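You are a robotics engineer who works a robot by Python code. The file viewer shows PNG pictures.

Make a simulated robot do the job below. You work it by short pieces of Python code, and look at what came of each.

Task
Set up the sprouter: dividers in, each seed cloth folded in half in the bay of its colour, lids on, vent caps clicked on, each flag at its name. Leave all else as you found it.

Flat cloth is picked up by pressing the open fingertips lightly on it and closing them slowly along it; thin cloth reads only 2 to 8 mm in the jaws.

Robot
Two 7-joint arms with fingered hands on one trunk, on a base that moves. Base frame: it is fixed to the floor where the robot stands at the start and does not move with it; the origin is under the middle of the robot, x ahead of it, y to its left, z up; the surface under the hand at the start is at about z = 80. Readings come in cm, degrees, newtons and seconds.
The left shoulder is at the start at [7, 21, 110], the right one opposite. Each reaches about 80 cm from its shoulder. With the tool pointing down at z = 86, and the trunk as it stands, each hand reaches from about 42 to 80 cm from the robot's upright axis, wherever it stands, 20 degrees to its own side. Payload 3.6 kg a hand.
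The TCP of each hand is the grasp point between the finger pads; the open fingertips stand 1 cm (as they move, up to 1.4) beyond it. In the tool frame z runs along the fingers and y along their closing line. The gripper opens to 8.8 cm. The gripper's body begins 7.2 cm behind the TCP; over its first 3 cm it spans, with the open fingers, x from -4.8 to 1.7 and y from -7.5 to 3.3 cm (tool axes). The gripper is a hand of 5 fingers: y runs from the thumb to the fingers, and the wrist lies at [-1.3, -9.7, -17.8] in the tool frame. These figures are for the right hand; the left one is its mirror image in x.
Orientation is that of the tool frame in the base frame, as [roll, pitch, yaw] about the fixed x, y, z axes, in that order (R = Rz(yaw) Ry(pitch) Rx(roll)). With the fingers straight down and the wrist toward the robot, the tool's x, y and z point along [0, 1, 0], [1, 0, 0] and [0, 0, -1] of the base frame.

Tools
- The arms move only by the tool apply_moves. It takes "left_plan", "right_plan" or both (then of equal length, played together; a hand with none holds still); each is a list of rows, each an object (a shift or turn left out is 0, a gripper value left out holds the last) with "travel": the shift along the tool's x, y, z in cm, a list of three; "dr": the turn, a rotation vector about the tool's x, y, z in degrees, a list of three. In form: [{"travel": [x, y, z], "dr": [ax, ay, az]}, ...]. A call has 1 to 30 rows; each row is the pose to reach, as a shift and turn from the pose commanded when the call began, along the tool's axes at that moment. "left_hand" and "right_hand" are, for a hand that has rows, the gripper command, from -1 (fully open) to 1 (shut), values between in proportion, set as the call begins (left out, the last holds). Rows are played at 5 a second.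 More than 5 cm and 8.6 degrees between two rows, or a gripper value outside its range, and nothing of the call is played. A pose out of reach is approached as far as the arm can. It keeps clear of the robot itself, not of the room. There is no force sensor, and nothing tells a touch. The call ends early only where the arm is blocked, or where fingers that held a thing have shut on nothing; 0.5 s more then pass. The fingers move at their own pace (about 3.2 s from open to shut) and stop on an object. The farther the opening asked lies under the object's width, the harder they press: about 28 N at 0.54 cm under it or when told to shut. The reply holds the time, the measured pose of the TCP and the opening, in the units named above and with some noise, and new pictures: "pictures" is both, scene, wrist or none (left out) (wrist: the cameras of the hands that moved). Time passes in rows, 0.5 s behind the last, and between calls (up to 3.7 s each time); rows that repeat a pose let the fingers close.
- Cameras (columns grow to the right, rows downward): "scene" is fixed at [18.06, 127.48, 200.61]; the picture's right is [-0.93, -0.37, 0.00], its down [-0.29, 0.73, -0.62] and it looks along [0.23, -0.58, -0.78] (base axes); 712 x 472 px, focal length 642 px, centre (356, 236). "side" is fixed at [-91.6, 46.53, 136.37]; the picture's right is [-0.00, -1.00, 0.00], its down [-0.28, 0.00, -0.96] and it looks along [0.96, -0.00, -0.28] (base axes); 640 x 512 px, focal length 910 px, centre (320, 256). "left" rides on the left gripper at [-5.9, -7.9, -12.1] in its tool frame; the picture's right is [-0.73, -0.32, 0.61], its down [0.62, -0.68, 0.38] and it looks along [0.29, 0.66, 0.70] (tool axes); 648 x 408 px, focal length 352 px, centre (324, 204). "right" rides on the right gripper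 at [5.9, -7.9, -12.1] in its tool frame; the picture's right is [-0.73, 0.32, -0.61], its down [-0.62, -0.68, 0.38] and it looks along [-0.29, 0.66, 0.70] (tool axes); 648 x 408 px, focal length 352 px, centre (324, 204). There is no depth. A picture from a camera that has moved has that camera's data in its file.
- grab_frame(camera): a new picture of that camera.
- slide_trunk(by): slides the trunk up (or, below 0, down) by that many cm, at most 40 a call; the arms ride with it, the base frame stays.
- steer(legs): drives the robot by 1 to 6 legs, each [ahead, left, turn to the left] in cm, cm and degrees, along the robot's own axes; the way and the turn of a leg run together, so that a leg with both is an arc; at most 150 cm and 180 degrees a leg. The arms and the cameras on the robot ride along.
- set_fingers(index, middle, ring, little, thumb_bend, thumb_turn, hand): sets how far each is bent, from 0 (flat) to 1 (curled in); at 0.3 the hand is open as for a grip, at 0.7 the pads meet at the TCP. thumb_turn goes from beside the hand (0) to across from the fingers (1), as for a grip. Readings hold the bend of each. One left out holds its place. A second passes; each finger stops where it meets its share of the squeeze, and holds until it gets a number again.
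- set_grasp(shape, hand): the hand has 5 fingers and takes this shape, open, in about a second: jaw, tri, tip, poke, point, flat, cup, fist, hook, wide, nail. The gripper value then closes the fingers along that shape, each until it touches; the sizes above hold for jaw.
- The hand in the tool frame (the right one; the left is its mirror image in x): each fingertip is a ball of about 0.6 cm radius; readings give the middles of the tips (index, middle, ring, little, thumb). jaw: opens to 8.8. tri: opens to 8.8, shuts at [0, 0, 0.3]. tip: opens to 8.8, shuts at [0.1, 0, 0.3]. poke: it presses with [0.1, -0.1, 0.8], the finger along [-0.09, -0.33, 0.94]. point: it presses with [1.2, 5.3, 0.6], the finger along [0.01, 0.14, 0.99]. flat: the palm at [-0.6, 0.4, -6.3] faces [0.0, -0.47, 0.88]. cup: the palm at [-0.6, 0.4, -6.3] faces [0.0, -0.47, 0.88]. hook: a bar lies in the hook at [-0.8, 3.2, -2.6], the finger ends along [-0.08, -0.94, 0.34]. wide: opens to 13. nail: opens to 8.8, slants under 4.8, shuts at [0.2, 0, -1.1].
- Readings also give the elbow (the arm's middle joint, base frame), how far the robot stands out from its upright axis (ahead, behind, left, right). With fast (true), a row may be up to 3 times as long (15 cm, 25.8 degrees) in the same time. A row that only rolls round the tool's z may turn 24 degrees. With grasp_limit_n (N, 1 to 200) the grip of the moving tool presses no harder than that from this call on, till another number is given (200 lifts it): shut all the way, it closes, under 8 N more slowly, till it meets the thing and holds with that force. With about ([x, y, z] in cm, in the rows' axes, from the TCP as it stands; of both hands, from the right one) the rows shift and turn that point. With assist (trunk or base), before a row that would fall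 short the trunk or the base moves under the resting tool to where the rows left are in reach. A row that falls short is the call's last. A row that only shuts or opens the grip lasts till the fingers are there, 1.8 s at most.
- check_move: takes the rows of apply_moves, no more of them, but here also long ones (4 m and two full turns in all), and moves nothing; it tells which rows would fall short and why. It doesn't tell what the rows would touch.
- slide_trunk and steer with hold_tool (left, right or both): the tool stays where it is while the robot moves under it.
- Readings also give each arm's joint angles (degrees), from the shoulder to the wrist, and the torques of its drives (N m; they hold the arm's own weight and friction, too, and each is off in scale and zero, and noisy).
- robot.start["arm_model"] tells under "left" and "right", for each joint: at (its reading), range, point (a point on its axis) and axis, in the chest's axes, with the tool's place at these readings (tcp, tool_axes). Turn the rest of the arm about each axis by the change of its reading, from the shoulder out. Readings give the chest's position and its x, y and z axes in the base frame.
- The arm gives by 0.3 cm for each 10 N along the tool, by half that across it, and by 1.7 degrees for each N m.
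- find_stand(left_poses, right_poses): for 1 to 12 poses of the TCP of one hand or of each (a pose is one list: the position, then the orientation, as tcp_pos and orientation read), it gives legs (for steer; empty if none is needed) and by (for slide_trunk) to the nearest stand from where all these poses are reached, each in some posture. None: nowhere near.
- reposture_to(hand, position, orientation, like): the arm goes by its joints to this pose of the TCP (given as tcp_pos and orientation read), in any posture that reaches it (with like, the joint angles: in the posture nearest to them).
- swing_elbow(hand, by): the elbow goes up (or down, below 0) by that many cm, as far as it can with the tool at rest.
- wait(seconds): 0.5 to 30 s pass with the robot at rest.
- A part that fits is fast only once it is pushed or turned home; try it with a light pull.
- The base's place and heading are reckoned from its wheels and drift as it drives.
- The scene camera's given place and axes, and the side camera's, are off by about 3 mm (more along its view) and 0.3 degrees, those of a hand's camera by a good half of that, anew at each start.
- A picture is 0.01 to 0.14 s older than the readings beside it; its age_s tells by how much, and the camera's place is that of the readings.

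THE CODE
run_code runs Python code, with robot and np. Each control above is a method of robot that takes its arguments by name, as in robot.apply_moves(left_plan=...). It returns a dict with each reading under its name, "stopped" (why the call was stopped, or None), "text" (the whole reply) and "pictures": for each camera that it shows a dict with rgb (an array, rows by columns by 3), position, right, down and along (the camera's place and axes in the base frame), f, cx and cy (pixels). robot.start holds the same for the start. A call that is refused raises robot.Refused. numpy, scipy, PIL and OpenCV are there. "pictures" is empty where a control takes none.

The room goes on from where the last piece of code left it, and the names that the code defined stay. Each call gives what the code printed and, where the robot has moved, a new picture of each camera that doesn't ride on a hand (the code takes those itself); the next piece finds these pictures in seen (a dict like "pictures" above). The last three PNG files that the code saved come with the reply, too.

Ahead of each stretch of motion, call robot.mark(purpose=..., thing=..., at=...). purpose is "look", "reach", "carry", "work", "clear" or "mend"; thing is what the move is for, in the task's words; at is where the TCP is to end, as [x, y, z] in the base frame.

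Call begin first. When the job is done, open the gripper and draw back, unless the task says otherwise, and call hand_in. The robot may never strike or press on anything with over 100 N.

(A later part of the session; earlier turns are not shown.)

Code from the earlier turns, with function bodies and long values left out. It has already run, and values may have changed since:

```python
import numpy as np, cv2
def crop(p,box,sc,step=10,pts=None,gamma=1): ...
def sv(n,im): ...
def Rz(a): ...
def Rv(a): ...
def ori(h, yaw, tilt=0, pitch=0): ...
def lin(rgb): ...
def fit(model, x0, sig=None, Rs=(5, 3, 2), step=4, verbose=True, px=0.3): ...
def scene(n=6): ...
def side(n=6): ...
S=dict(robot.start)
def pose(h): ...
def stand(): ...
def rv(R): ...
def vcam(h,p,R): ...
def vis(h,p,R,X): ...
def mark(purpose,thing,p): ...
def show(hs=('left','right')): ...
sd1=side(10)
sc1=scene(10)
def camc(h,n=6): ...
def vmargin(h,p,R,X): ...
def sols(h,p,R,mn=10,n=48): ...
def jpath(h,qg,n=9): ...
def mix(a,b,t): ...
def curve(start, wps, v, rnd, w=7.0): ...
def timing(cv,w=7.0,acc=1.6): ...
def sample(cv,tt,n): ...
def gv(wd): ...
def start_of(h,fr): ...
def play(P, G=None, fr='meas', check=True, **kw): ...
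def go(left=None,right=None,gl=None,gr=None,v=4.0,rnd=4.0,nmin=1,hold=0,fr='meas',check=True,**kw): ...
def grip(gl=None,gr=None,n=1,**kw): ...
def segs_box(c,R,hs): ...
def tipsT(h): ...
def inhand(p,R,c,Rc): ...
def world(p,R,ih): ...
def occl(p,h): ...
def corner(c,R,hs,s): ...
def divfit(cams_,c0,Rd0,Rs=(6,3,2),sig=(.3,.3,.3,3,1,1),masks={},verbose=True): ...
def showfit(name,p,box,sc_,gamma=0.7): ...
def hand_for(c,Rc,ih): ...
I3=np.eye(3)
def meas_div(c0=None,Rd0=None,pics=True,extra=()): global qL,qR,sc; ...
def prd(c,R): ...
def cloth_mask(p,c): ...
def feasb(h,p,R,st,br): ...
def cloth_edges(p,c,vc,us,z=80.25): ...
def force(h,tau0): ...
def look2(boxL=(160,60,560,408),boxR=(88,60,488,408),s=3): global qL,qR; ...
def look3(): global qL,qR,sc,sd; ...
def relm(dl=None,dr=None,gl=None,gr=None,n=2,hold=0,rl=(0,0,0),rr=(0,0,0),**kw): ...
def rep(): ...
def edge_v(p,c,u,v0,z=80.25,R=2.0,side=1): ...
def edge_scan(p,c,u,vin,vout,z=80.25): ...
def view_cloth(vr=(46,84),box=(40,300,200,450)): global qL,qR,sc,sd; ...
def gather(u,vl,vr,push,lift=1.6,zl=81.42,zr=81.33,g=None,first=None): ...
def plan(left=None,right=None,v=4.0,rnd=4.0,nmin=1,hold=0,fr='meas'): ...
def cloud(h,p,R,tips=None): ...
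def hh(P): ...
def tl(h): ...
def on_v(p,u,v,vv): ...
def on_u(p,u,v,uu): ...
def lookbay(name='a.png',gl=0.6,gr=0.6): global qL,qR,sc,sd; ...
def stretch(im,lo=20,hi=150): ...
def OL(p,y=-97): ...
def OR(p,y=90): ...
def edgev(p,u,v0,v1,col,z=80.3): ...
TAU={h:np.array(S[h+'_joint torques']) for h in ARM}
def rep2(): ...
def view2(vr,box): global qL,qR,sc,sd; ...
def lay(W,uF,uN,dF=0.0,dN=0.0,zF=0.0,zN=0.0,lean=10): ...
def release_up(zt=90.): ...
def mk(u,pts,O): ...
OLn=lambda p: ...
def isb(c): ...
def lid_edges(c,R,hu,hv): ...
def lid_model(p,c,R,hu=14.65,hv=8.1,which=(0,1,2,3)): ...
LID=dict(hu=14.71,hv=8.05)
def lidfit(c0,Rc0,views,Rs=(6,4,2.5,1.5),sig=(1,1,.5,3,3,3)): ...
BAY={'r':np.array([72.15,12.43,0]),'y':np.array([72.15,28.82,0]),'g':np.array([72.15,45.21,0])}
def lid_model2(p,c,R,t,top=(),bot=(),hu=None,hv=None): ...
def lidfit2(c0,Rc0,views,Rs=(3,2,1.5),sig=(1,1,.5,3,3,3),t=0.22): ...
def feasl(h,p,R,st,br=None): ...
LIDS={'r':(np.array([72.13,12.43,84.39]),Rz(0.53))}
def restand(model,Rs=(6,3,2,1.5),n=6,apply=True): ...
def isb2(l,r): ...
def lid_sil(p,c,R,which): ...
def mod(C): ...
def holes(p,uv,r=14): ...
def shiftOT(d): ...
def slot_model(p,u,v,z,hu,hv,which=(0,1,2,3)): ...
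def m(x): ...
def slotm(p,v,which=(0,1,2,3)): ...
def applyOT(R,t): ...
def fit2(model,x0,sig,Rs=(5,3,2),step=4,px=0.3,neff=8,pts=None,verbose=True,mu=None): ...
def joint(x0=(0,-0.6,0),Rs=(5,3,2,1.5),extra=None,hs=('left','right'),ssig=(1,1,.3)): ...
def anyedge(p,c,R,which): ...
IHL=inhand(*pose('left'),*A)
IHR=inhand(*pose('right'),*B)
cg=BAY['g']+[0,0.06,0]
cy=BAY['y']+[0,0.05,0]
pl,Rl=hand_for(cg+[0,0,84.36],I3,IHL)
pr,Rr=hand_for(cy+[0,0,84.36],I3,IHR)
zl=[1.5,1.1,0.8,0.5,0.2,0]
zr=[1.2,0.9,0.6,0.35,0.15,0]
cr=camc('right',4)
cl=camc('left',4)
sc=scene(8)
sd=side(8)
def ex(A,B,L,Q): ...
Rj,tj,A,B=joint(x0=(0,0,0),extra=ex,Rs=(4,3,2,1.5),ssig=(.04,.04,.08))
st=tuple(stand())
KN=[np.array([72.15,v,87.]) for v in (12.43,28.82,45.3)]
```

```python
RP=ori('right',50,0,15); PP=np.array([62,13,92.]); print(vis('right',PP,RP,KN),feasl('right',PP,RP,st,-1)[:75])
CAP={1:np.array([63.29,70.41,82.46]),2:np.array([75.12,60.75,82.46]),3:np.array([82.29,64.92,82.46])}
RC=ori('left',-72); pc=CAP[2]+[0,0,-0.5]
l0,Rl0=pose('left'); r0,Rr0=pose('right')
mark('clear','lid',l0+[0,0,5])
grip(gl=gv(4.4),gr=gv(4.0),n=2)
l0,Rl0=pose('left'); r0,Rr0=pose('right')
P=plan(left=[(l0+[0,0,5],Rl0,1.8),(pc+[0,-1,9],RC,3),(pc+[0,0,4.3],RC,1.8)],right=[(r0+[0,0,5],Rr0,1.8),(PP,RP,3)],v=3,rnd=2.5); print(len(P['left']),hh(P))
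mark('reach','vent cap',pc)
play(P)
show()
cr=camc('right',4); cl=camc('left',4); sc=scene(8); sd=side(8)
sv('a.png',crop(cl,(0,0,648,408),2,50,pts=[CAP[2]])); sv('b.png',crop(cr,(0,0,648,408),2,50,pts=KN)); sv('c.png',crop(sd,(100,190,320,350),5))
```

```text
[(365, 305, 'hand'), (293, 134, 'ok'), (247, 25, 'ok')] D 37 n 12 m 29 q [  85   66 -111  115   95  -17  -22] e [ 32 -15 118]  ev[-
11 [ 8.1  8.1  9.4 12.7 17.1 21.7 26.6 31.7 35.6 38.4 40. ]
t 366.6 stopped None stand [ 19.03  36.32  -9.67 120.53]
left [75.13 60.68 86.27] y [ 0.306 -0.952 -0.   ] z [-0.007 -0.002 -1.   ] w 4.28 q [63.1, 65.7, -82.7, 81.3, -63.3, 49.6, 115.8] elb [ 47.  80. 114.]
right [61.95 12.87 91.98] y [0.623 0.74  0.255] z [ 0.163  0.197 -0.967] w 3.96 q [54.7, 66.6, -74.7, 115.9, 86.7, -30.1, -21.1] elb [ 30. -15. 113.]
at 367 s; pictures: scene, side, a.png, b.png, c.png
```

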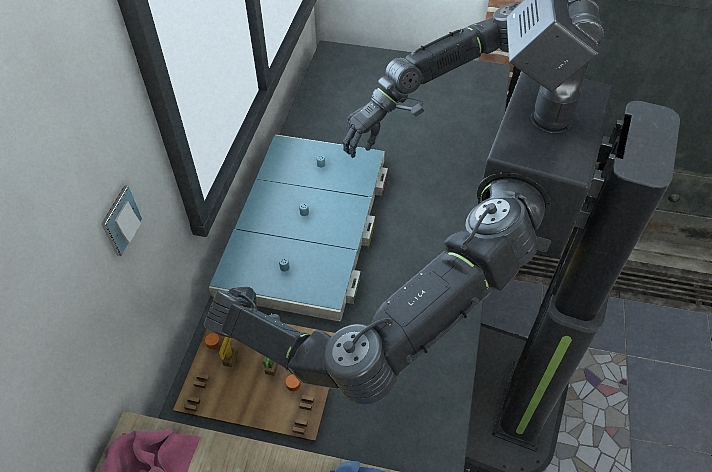

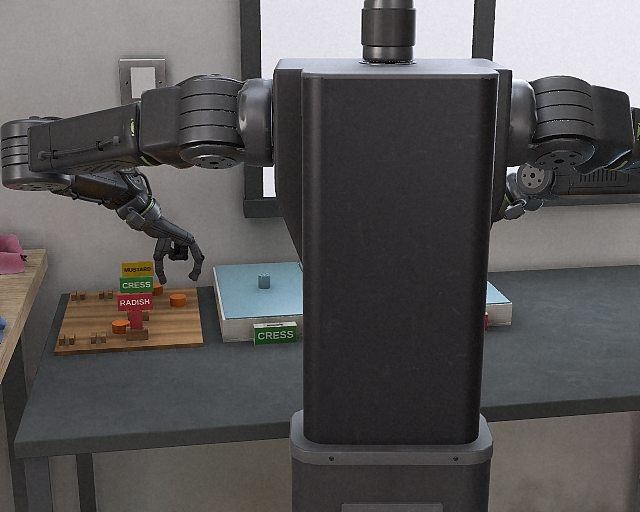

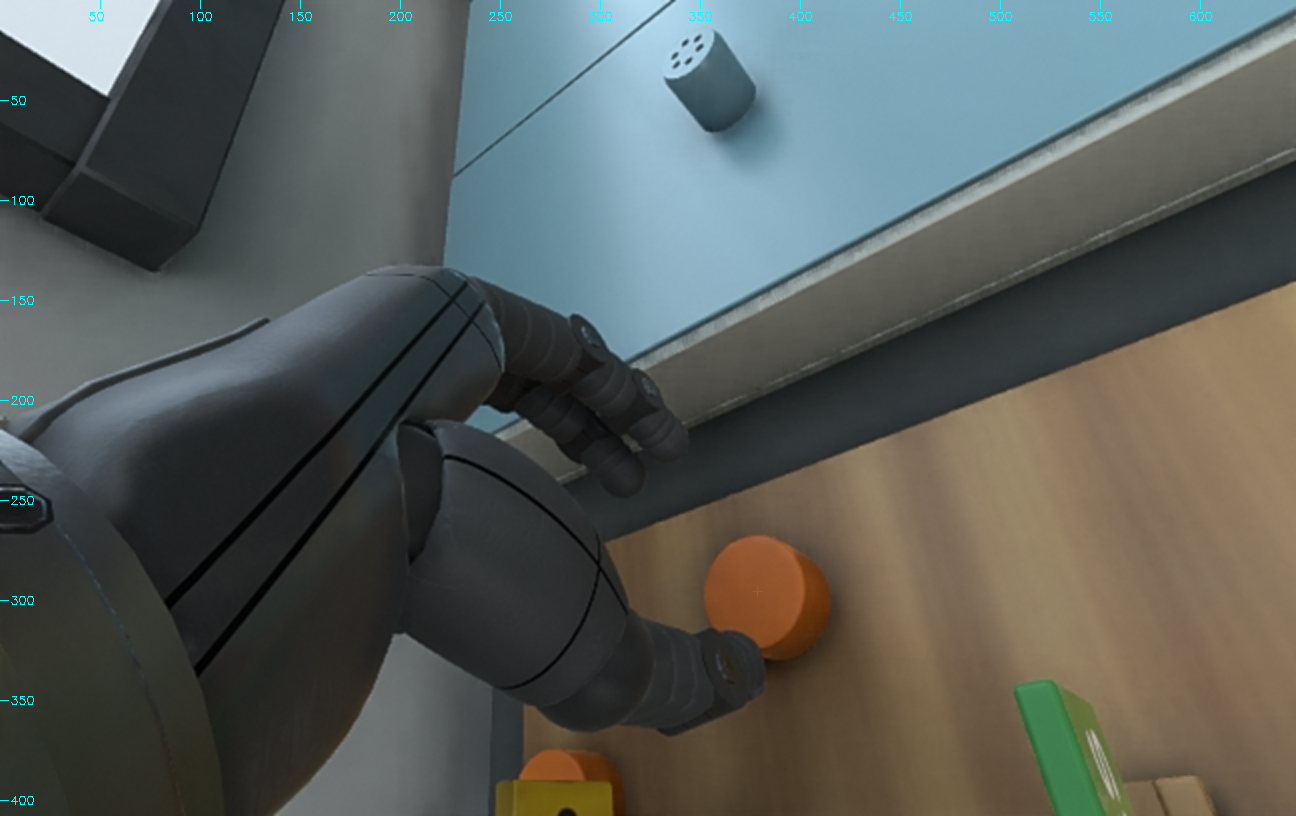

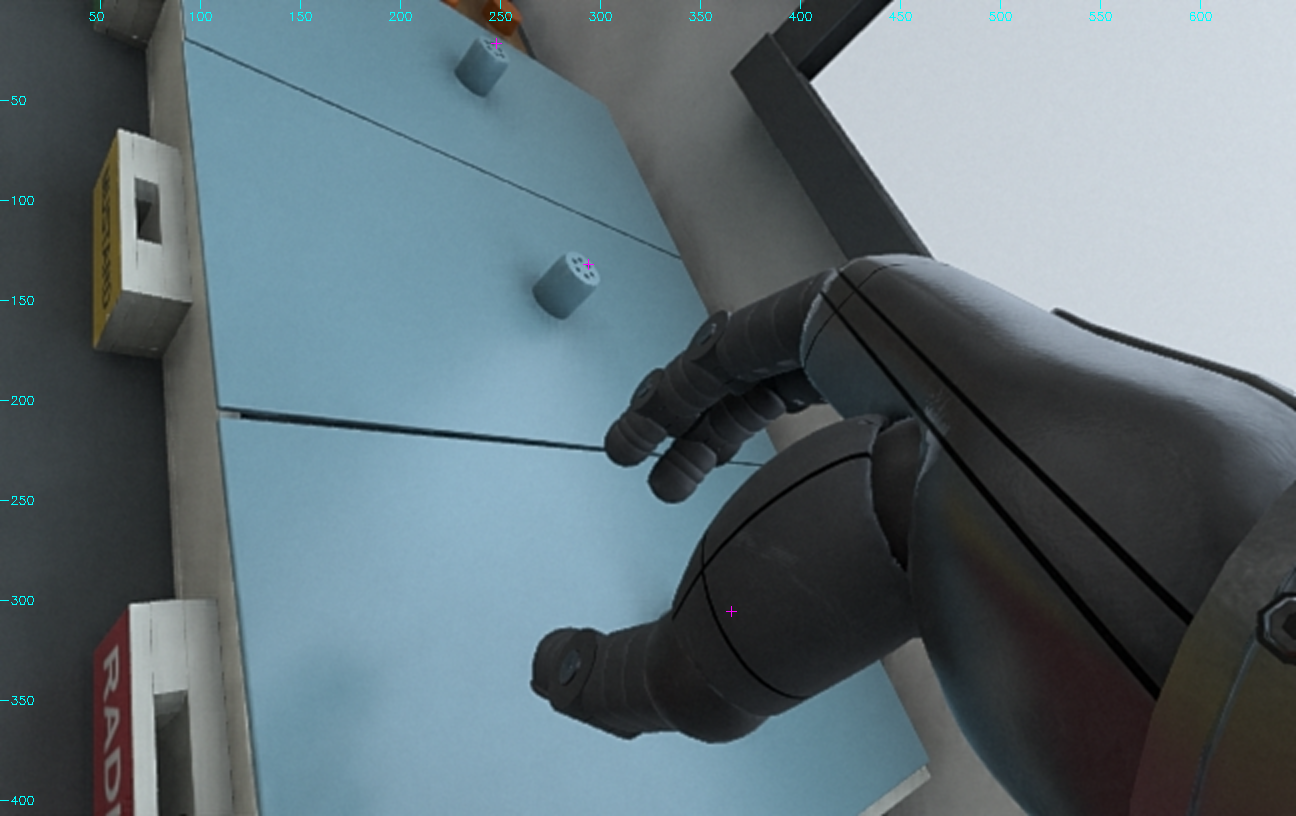

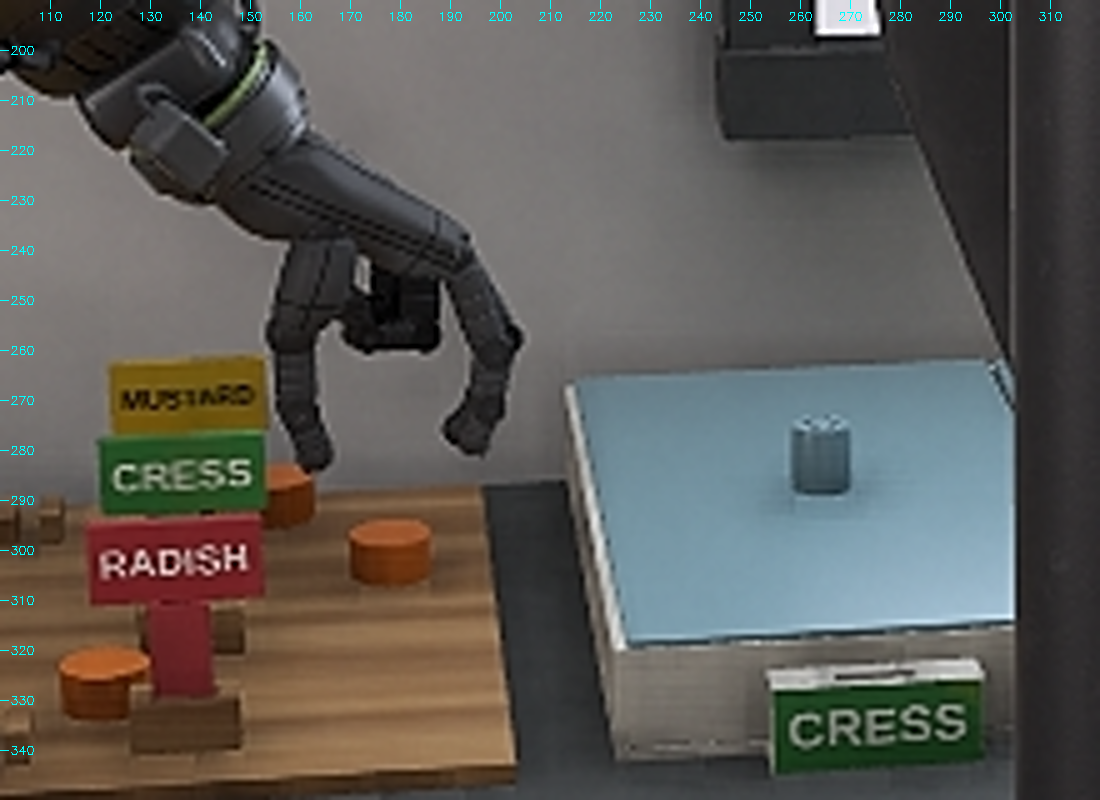

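```python
def iso(c): return c[0]>2.6*c[1] and c[0]>4*c[2] and c[0]>0.02
print('lin colours',[np.round(lin(cl['rgb'])[v,u],3) for u,v in ((378,290),(408,305),(430,300),(378,255),(345,27),(362,50),(390,50))])
def cyl_model(p,c,R,r,h,inside,n=20,inner=True,bottom=True,sides=True):
    # c: centre of the top face; left of each segment (in the image) is inside
    c=np.array(c,float); d=R.T@(p['position']-c); a0=np.arctan2(d[1],d[0]); da=np.arccos(min(1,r/np.hypot(d[0],d[1])))
    P=lambda a,z,k=1: c+R@np.array([k*r*np.cos(a),k*r*np.sin(a),z]); M=[]
    out=lambda l,r_: inside(l) and not inside(r_); both=lambda l,r_: inside(l) and inside(r_)
    nb=n//2+1; A=np.linspace(a0+da,a0-da+2*np.pi,nb+1); k=1/np.cos((A[1]-A[0])/4)
    M+=[(p,P(A[i],0,k),P(A[i+1],0,k),out) for i in range(nb)]
    nf=n//2-1; A=np.linspace(a0-da,a0+da,nf+1); k=1/np.cos((A[1]-A[0])/4)
    if inner: M+=[(p,P(A[i],0,k),P(A[i+1],0,k),both) for i in range(1,nf-1)]
    if bottom: M+=[(p,P(A[i],-h,k),P(A[i+1],-h,k),out) for i in range(nf)]
    if sides: M+=[(p,P(a0-da,0),P(a0-da,-h),out),(p,P(a0+da,-h),P(a0+da,0),out)]
    return M
sv('a.png',crop(cl,(330,250,440,350),10,20))
```

```text
lin colours [array([0.557, 0.322, 0.169], dtype=float32), array([0.388, 0.196, 0.051], dtype=float32), array([0.431, 0.361, 0.275], dtype=float32), array([0.4  , 0.337, 0.271], dtype=float32), array([0.651, 0.792, 0.871], dtype=float32), array([0.235, 0.333, 0.369], dtype=float32), array([0.49 , 0.631, 0.698], dtype=float32)]
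at 367 s; pictures: a.png
```

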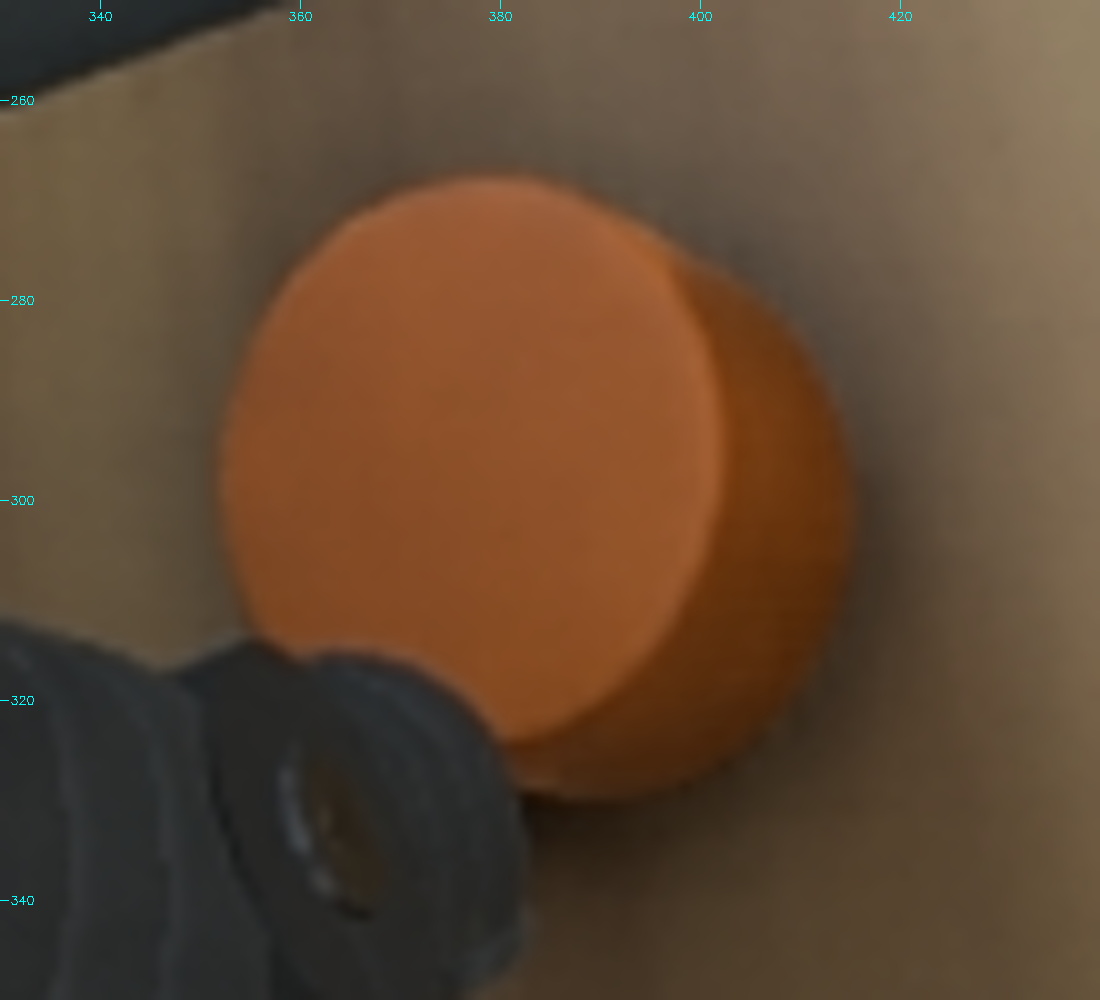

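```python
def iso(c): return c[0]>1.45*c[1] and c[0]>2.2*c[2] and c[0]>0.12
def m(x): return cyl_model(cl,[x[0],x[1],80.8+x[3]],I3,x[2],x[3],iso)
x=fit2(m,[75.12,60.75,1.45,1.6],sig=[.5,.5,.2,.3],Rs=(4,2,1.5),step=3,verbose=False); print(x,fit.sd); XC=x
showfit('a.png',cl,(330,250,440,350),10)
def knob_model(p,c,R=I3,r=0.98,h=2.42,top=True):
    M=cyl_model(p,c,R,r,h,lambda c:True,n=12); M=[(a,b,c_,None) for a,b,c_,_ in M]
    return M if top else M[-7:]
def m(x): return knob_model(cl,[x[0],x[1],84.4+x[3]],I3,x[2],x[3])
x=fit2(m,[72.15,45.3,.98,2.42],sig=[.5,.5,.2,.3],Rs=(3,2,1.5),step=3,verbose=False); print(x,fit.sd)
showfit('b.png',cl,(315,0,395,80),12)
for v in (45.3,28.8):
    def m(x): return knob_model(cr,[x[0],x[1],84.4+x[3]],I3,x[2],x[3])
    x=fit2(m,[72.15,v,.98,2.42],sig=[.5,.5,.2,.3],Rs=(3,2,1.5),step=3,verbose=False); print(x,fit.sd)
showfit('c.png',cr,(250,110,320,180),12)
```

```text
[75.34263637 60.66181401  1.46544589  1.53533724] [0.00661397 0.00504688 0.00364499 0.01301417]
[72.22095572 45.41903521  1.06675637  2.45089353] [0.00537488 0.01400022 0.00493276 0.01020964]
[72.10496118 45.024194    1.06546395  2.686431  ] [0.01945722 0.03088269 0.00899499 0.01799654]
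[71.94936408 28.70769301  1.04602599  2.39606898] [0.0189105  0.01775192 0.00762469 0.01677023]
at 367 s; pictures: a.png, b.png, c.png
```

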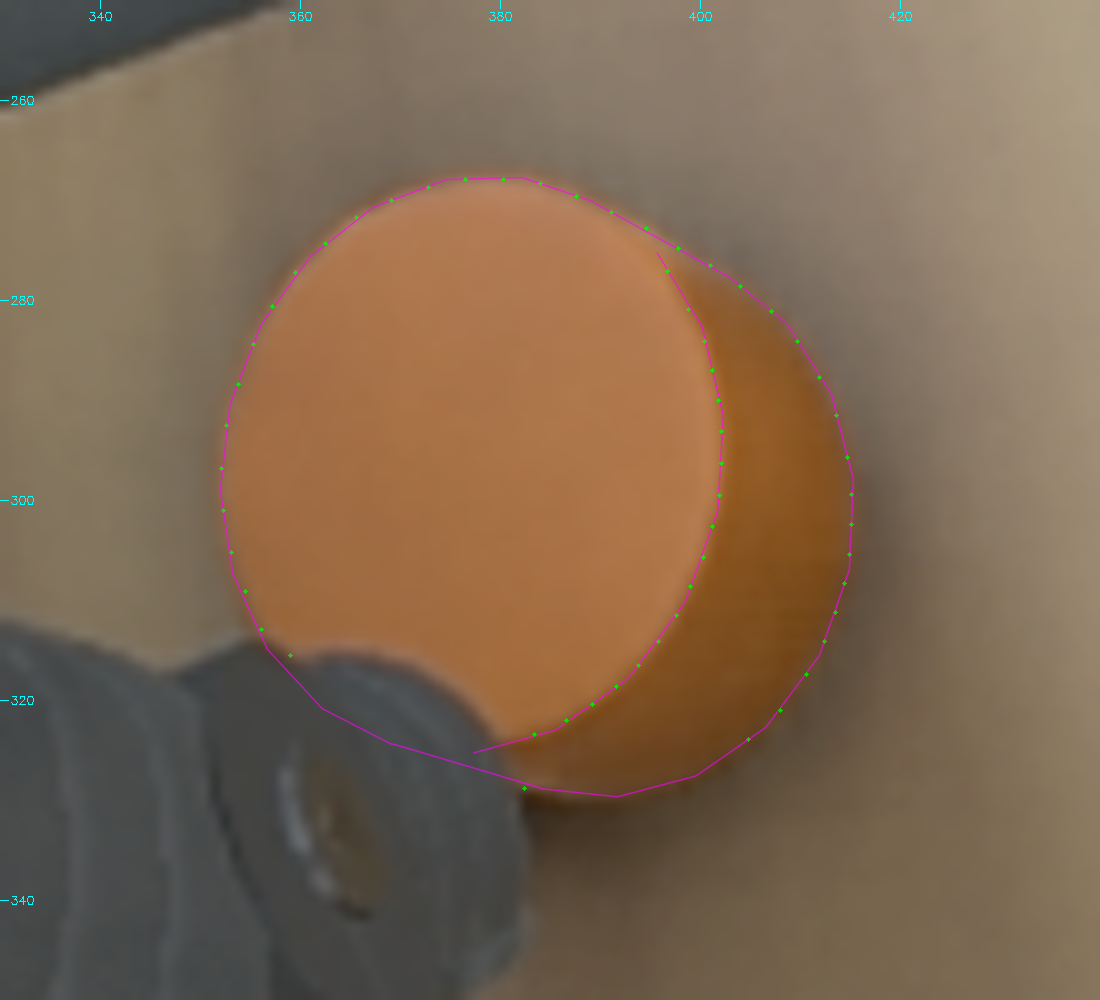

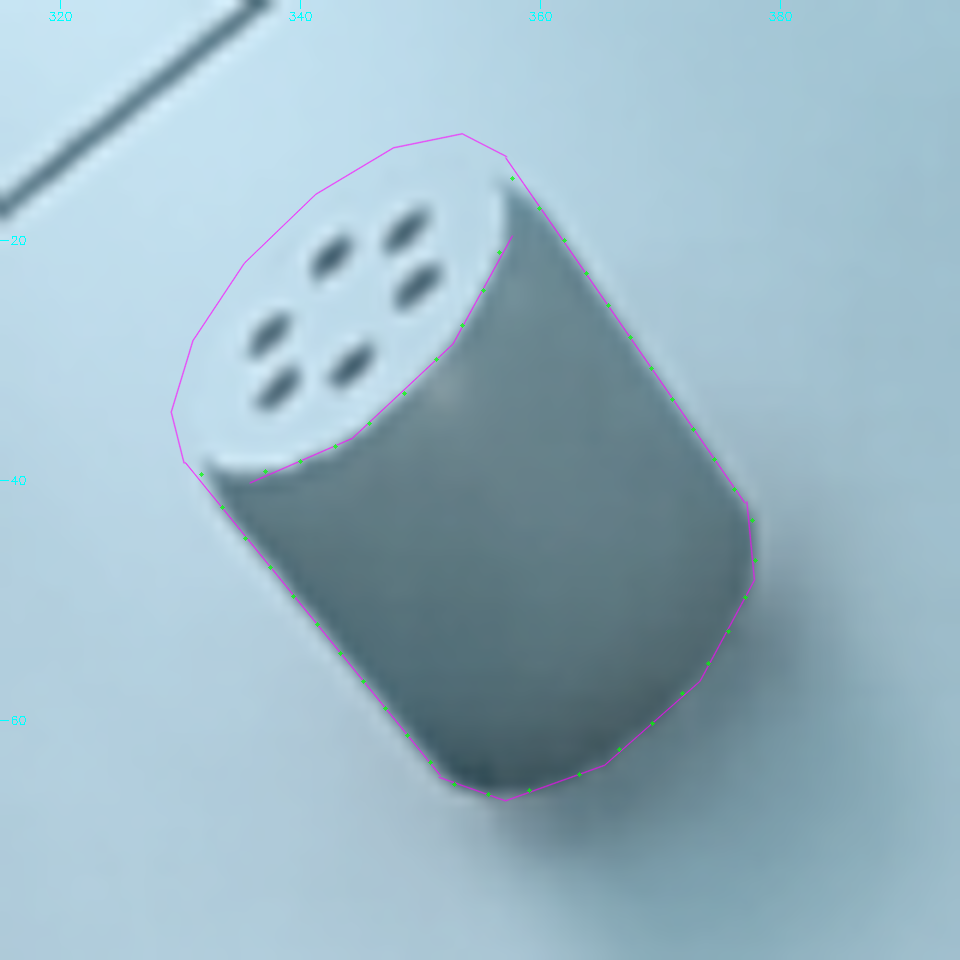

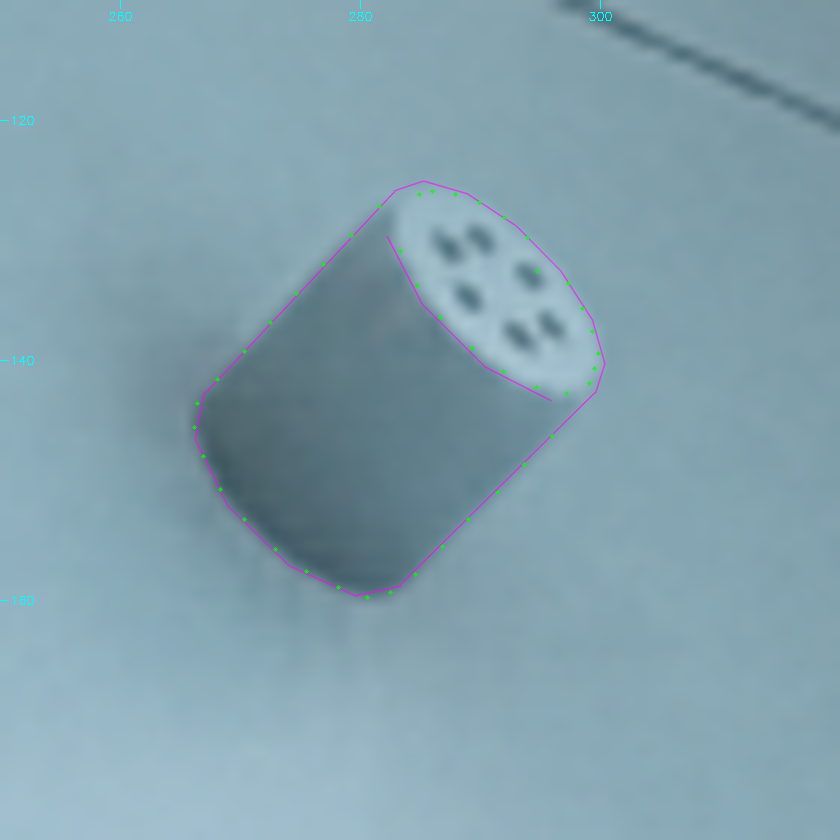

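```python
CR,CH=1.465,1.54
pc=np.array([75.30,60.70,81.95])+0.02*RC[:,0]
mark('reach','vent cap',pc)
go(left=[(pc+[0,0,2.2],RC,1.5),(pc,RC,1.1)],v=1.5,rnd=1)
cl=camc('left',3)
def m(x): return cyl_model(cl,[x[0],x[1],x[2]],I3,CR,CH,iso)
x=fit2(m,[75.3,60.7,82.36],sig=[.5,.5,.1],Rs=(6,3,1.5),step=3,verbose=False); print(x,fit.sd,pose('left')[0])
showfit('a.png',cl,(250,200,420,360),6)
if np.linalg.norm((x-pc)[:2])<0.35: grip(gl=1,n=3,grasp_limit_n=15)
show(('left',)); print(S['left_fingertips'])
cl=camc('left',3); sd=side(6)
sv('b.png',crop(cl,(250,200,420,360),6,20)); sv('c.png',crop(sd,(100,220,240,350),8))
```

```text
[75.31505735 60.68187715 82.34953941] [0.01022444 0.00803114 0.01739133] [75.36096186 60.69706961 82.01452025]
t 370.2 stopped None stand [ 19.03  36.32  -9.67 120.53]
left [75.34 60.7  82.  ] y [ 0.306 -0.952 -0.   ] z [ 0.001  0.001 -1.   ] w 2.05 q [58.4, 62.1, -82.6, 75.6, -61.5, 46.3, 110.1] elb [ 48.  79. 112.]
[[-0.84, 1.47, 0.46], [0.84, 1.59, 0.38], [2.13, -0.57, -5.27], [3.16, -0.41, -5.81], [0.01, -1.91, 0.21]]
at 370 s; pictures: scene, side, a.png, b.png, c.png
```

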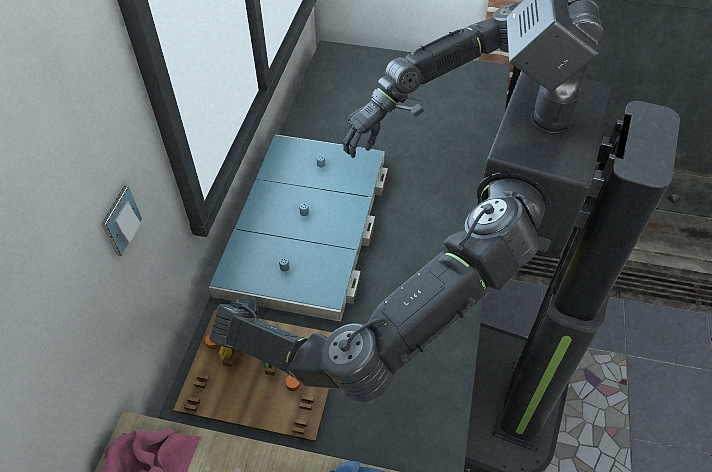

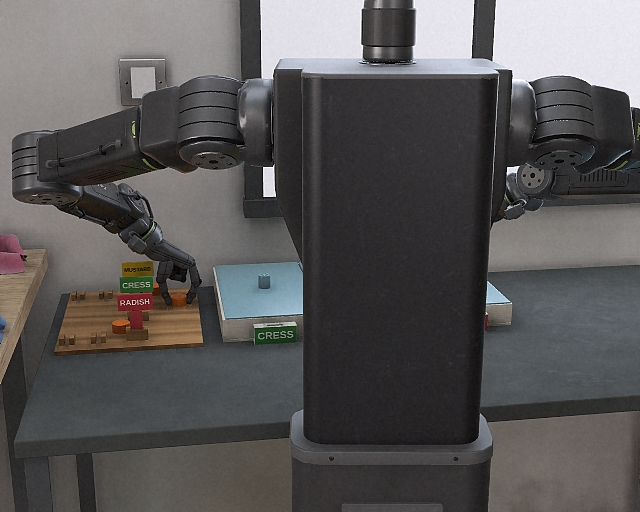

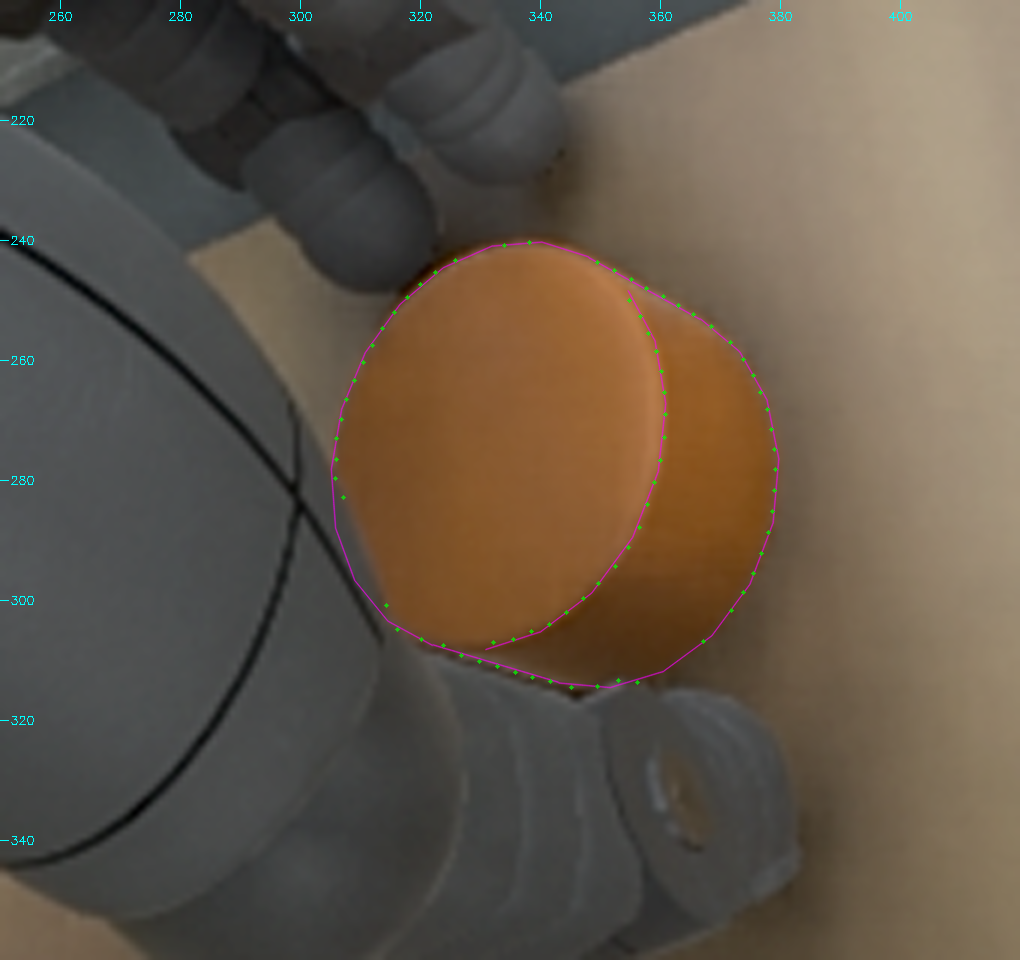

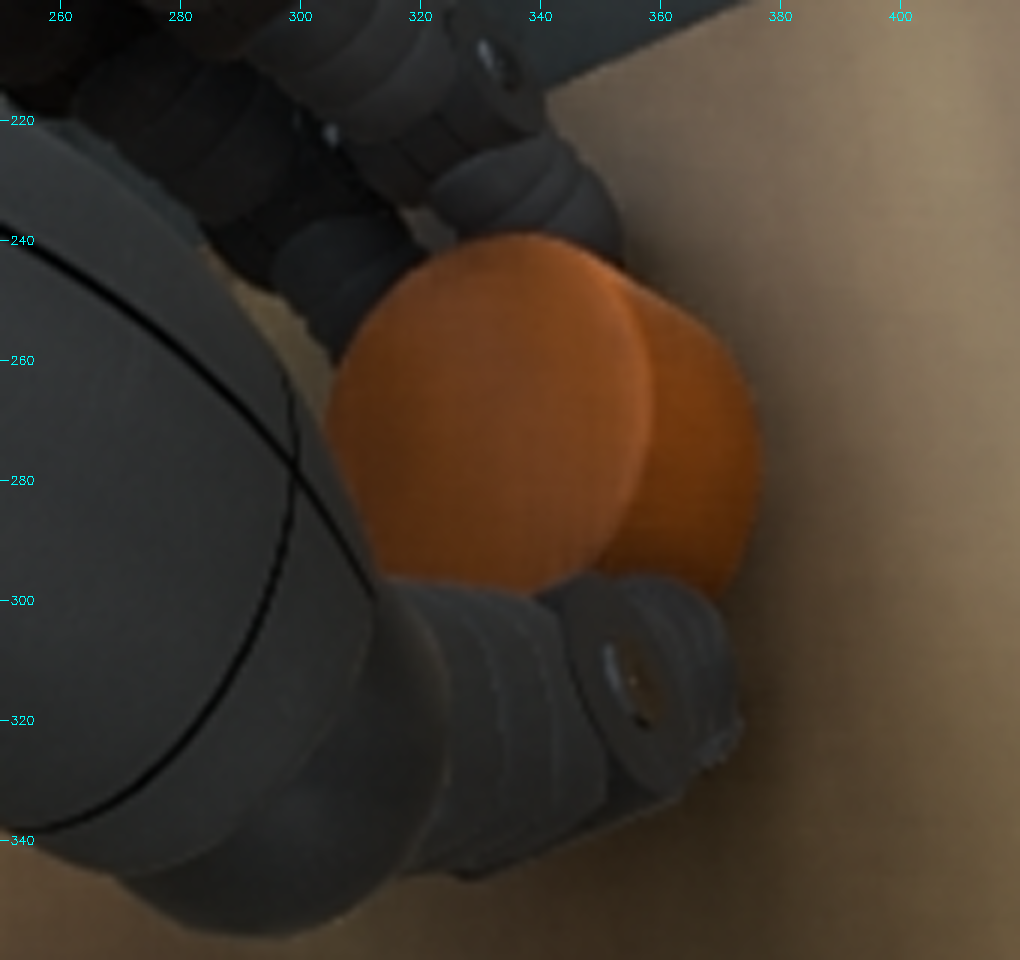

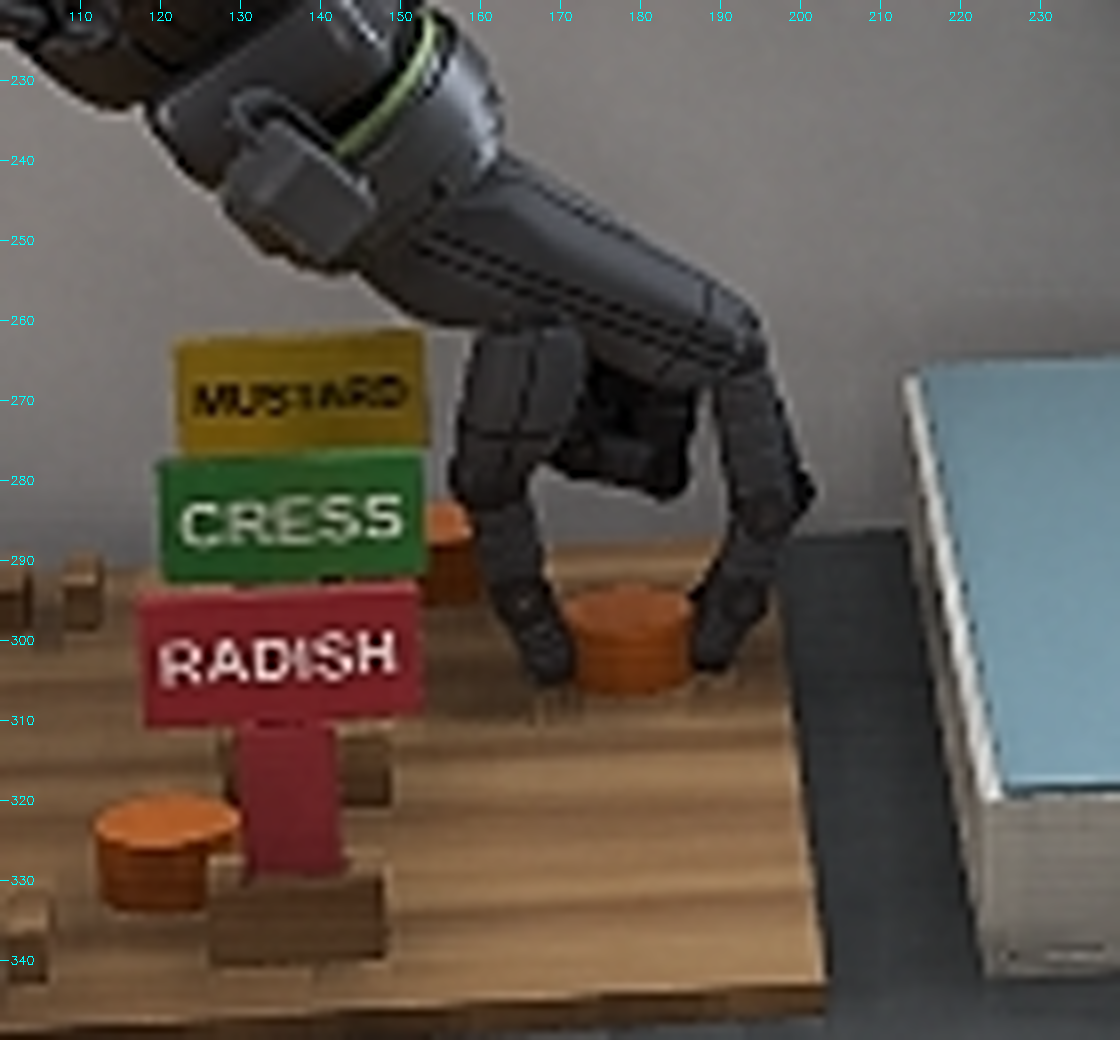

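```python
def capfit(p,c0,R0_=I3,others=(),Rs=(5,3,1.5),sig=(.4,.4,.15,2,2)):
    def m(x):
        R=Rv([x[3],x[4],0])@R0_; return sum([cyl_model(q,c0+x[:3],R,CR,CH,iso) for q in (p,)+tuple(others)],[])
    x=fit2(m,np.zeros(5),sig=sig,Rs=Rs,step=3,verbose=False); c,R=c0+x[:3],Rv([x[3],x[4],0])@R0_
    print('cap top',np.round(c,3),'bottom',np.round(c-CH*R[:,2],3),'tilt',np.round(rv(R)[:2],1),'sd',np.round(fit.sd,2)); return c,R
c,Rc=capfit(cl,np.array([75.35,60.65,82.35]))
p0,R_=pose('left'); IC=inhand(p0,R_,c,I3)
KG=np.array([72.2,45.36,86.85])
pt,Rt=hand_for(KG+[0,0,CH+1.5],Rz(-8),IC)
mark('carry','vent cap',pt)
go(left=[(p0+[0,-0.3,8.2],R_,2.4),(pt+[0,2.5,0.9],Rt,2.6),(pt,Rt,1.3)],v=2.6,rnd=3)
show(('left',)); print(S['left_fingertips'])
cl=camc('left',6); cr=camc('right',6); sd=side(8)
c,Rc=capfit(cl,*world(*pose('left'),IC))
showfit('a.png',cl,(280,220,440,360),7); sv('b.png',crop(cr,(200,0,300,70),10,20)); sv('c.png',crop(sd,(230,230,300,300),12))
```

```text
cap top [75.392 60.581 82.366] bottom [75.428 60.574 80.826] tilt [-0.3 -1.3] sd [0.02 0.02 0.03 0.32 0.2 ]
t 373.8 stopped None stand [ 19.03  36.32  -9.67 120.44]
left [72.29 45.52 89.39] y [ 0.174 -0.985  0.002] z [ 0.005 -0.001 -1.   ] w 2.02 q [71.3, 55.5, -88.3, 96.3, -79.3, 46.1, 140.2] elb [ 52.  76. 114.]
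[[-0.66, 1.49, 0.29], [0.73, 1.64, 0.29], [2.11, -0.42, -5.51], [3.11, -0.43, -5.87], [0.11, -1.89, 0.34]]
cap top [72.365 45.517 89.923] bottom [72.306 45.464 88.385] tilt [-2.2  2.1] sd [0.04 0.04 0.08 0.48 0.44]
at 374 s; pictures: scene, side, a.png, b.png, c.png
```

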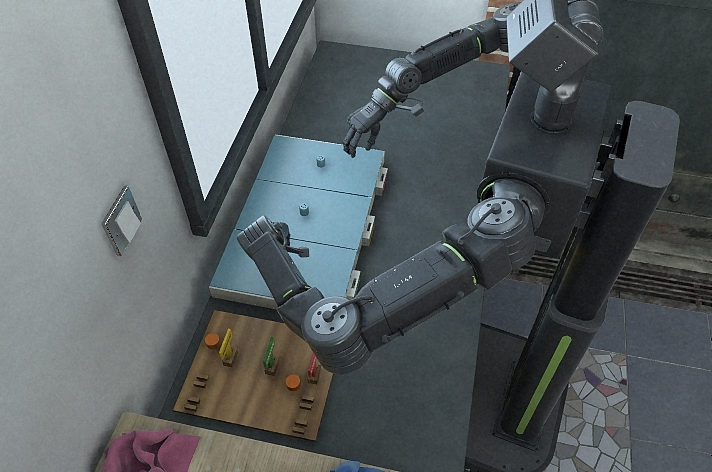

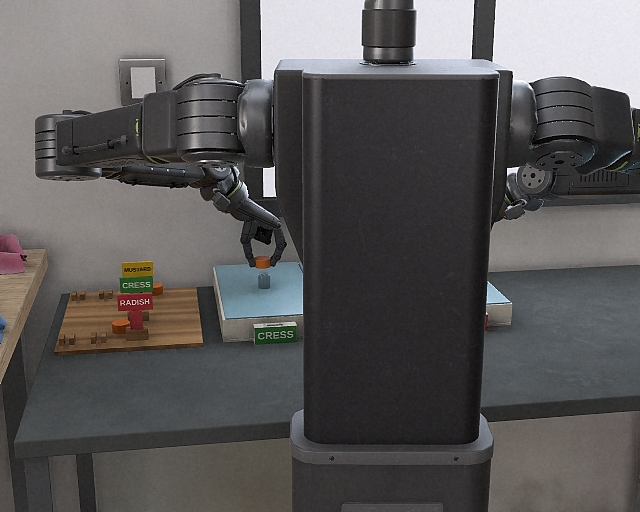

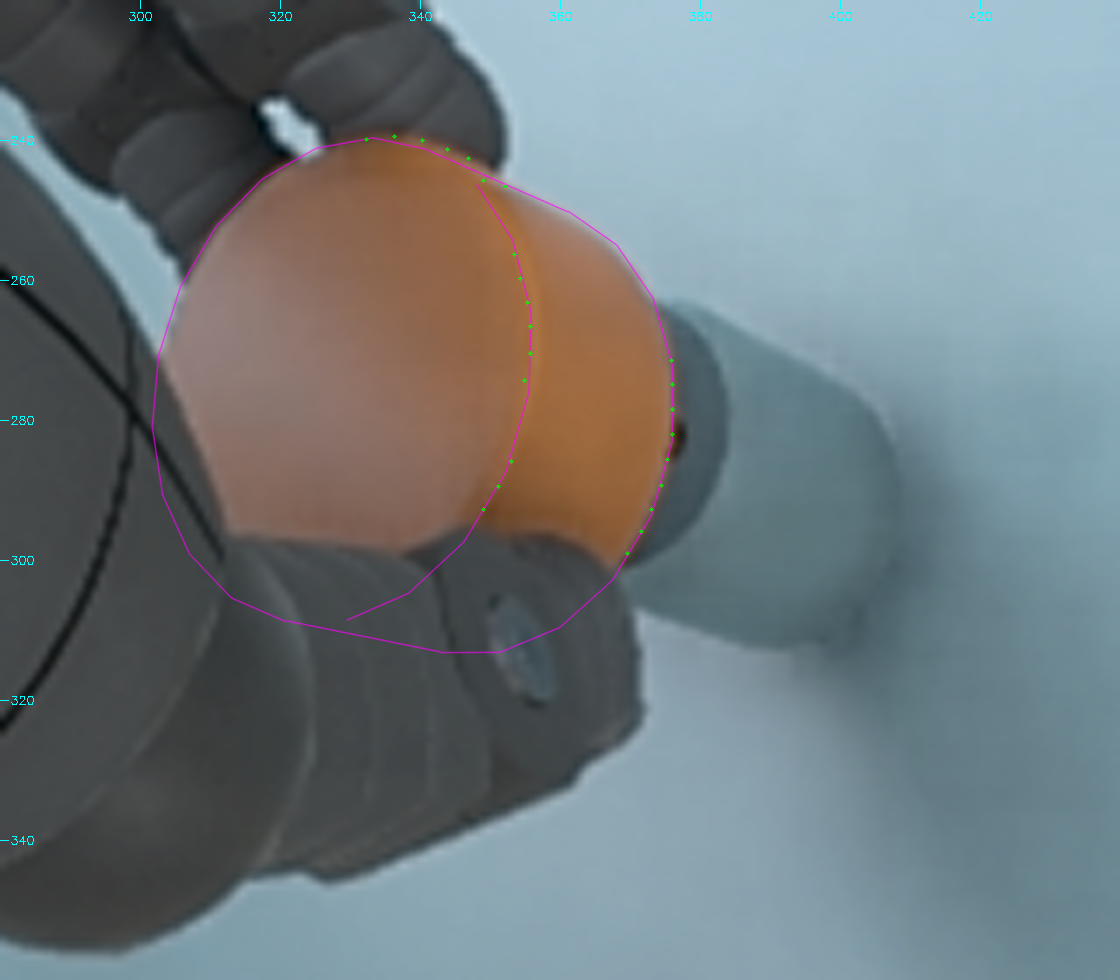

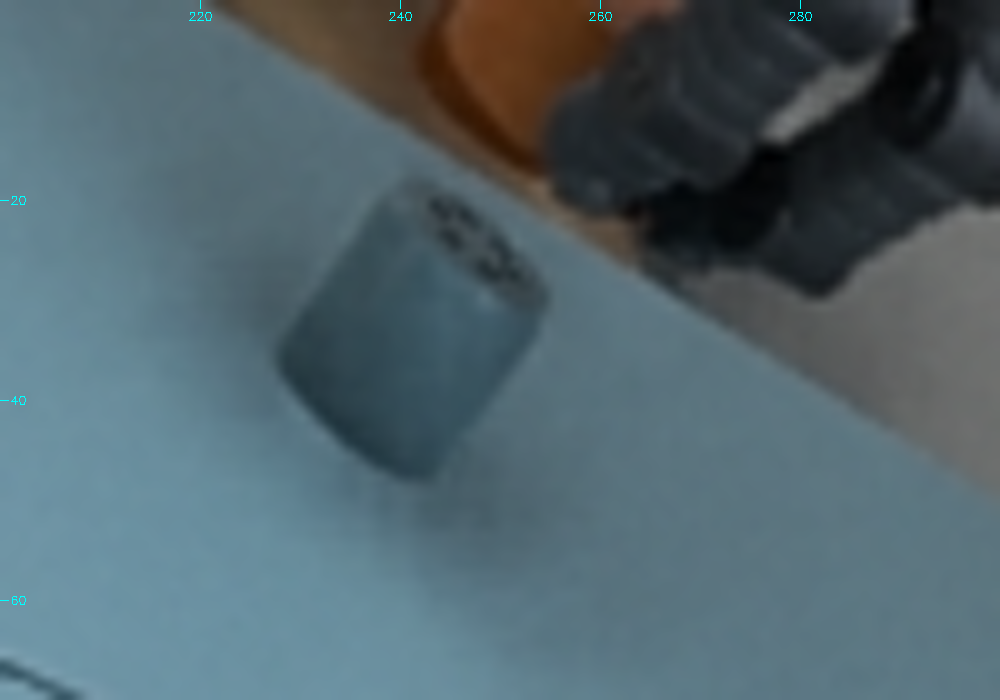

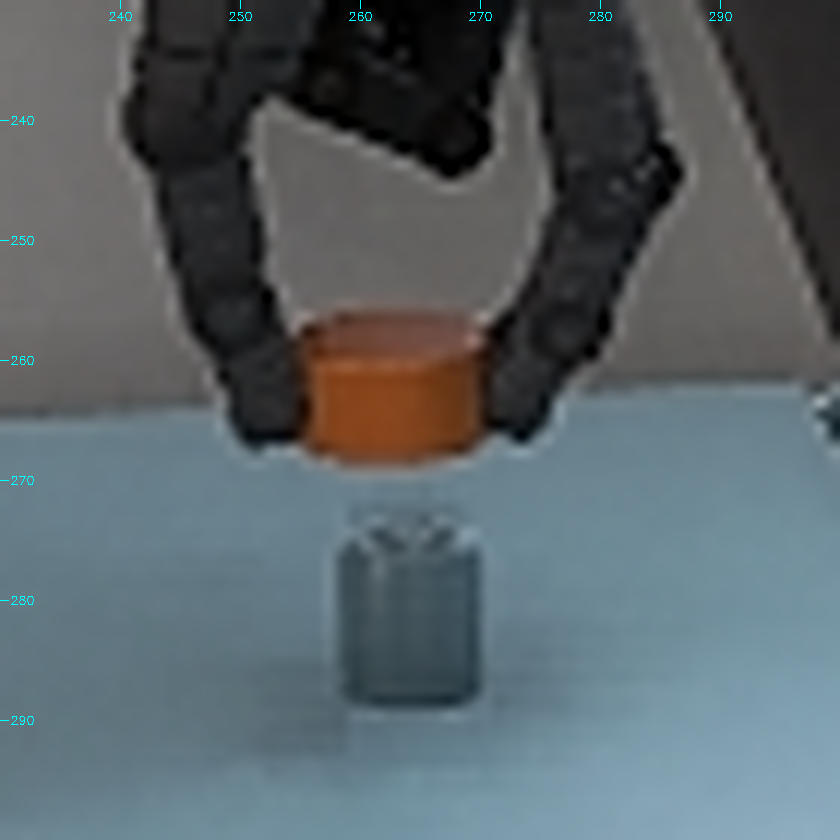

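```python
def warm(c): return c[0]>1.15*c[2] and c[0]>1.1*c[1] and c[0]>0.12
def capM(p,c,R,inner=True,n=20):
    return cyl_model(p,c,R,CR,CH,warm,n=n,inner=inner)
def knobM(p,k,r=1.06,sel=None):
    M=cyl_model(p,k,I3,r,2.44,lambda c:True,n=16)
    cool=lambda l,r_: l[2]>1.08*l[0] and r_[2]>1.08*r_[0]
    return [(a,b,c_,cool) for a,b,c_,_ in M]
def capknob(c0,R0_,k0,cams,Rs=(4,2.5,1.5)):
    # cams[0] is the reference; the others may be shifted a little
    def un(x): return c0+x[:3],Rv([x[3],x[4],0])@R0_,k0+x[5:8]
    def m(x):
        c,R,k=un(x); M=[]
        for i,p in enumerate(cams):
            d=np.zeros(3) if i==0 else x[5+3*i:8+3*i]
            M+=capM(p,c+d,R,n=20 if i==0 else 12)+knobM(p,k+d)
        return M
    n=5+3*len(cams)
    x=fit2(m,np.zeros(n),sig=[.3,.3,.12,2,2,.2,.2,.04]+[.2]*(n-8),Rs=Rs,step=3,verbose=False)
    c,R,k=un(x); print('cap top',np.round(c,2),'tilt',np.round(rv(R)[:2],1),'knob',np.round(k,2),'bottom-knob',np.round(c-CH*R[:,2]-k,2),'sd',np.round(fit.sd[:8],2),np.round(x[8:],2)); return c,R,k
c0,R0_=world(*pose('left'),IC)
capknob(c0,R0_,KG,[cl]); capknob(c0,R0_,KG,[cl,sd]); c,Rc,k=capknob(c0,R0_,KG,[cl,sd,cr])
showfit('a.png',cl,(280,220,440,360),7); showfit('b.png',cr,(200,0,300,70),10); showfit('c.png',sd,(230,230,300,300),12)
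```

```text
cap top [72.36 45.42 89.82] tilt [ 0.5 -1.1] knob [72.22 45.18 86.93] bottom-knob [0.16 0.25 1.35] sd [0.02 0.02 0.03 0.33 0.24 0.02 0.02 0.04] []
cap top [72.33 45.46 89.88] tilt [ 0.6 -0.9] knob [72.25 45.16 86.87] bottom-knob [0.11 0.31 1.47] sd [0.01 0.02 0.03 0.32 0.23 0.01 0.01 0.03] [-0.01  0.07 -0.06]
cap top [72.34 45.46 89.87] tilt [ 0.3 -0.8] knob [72.25 45.15 86.86] bottom-knob [0.11 0.31 1.47] sd [0.01 0.02 0.03 0.31 0.23 0.01 0.01 0.03] [ 0.    0.07 -0.05  0.28  0.61 -0.39]
at 374 s; pictures: a.png, b.png, c.png
```

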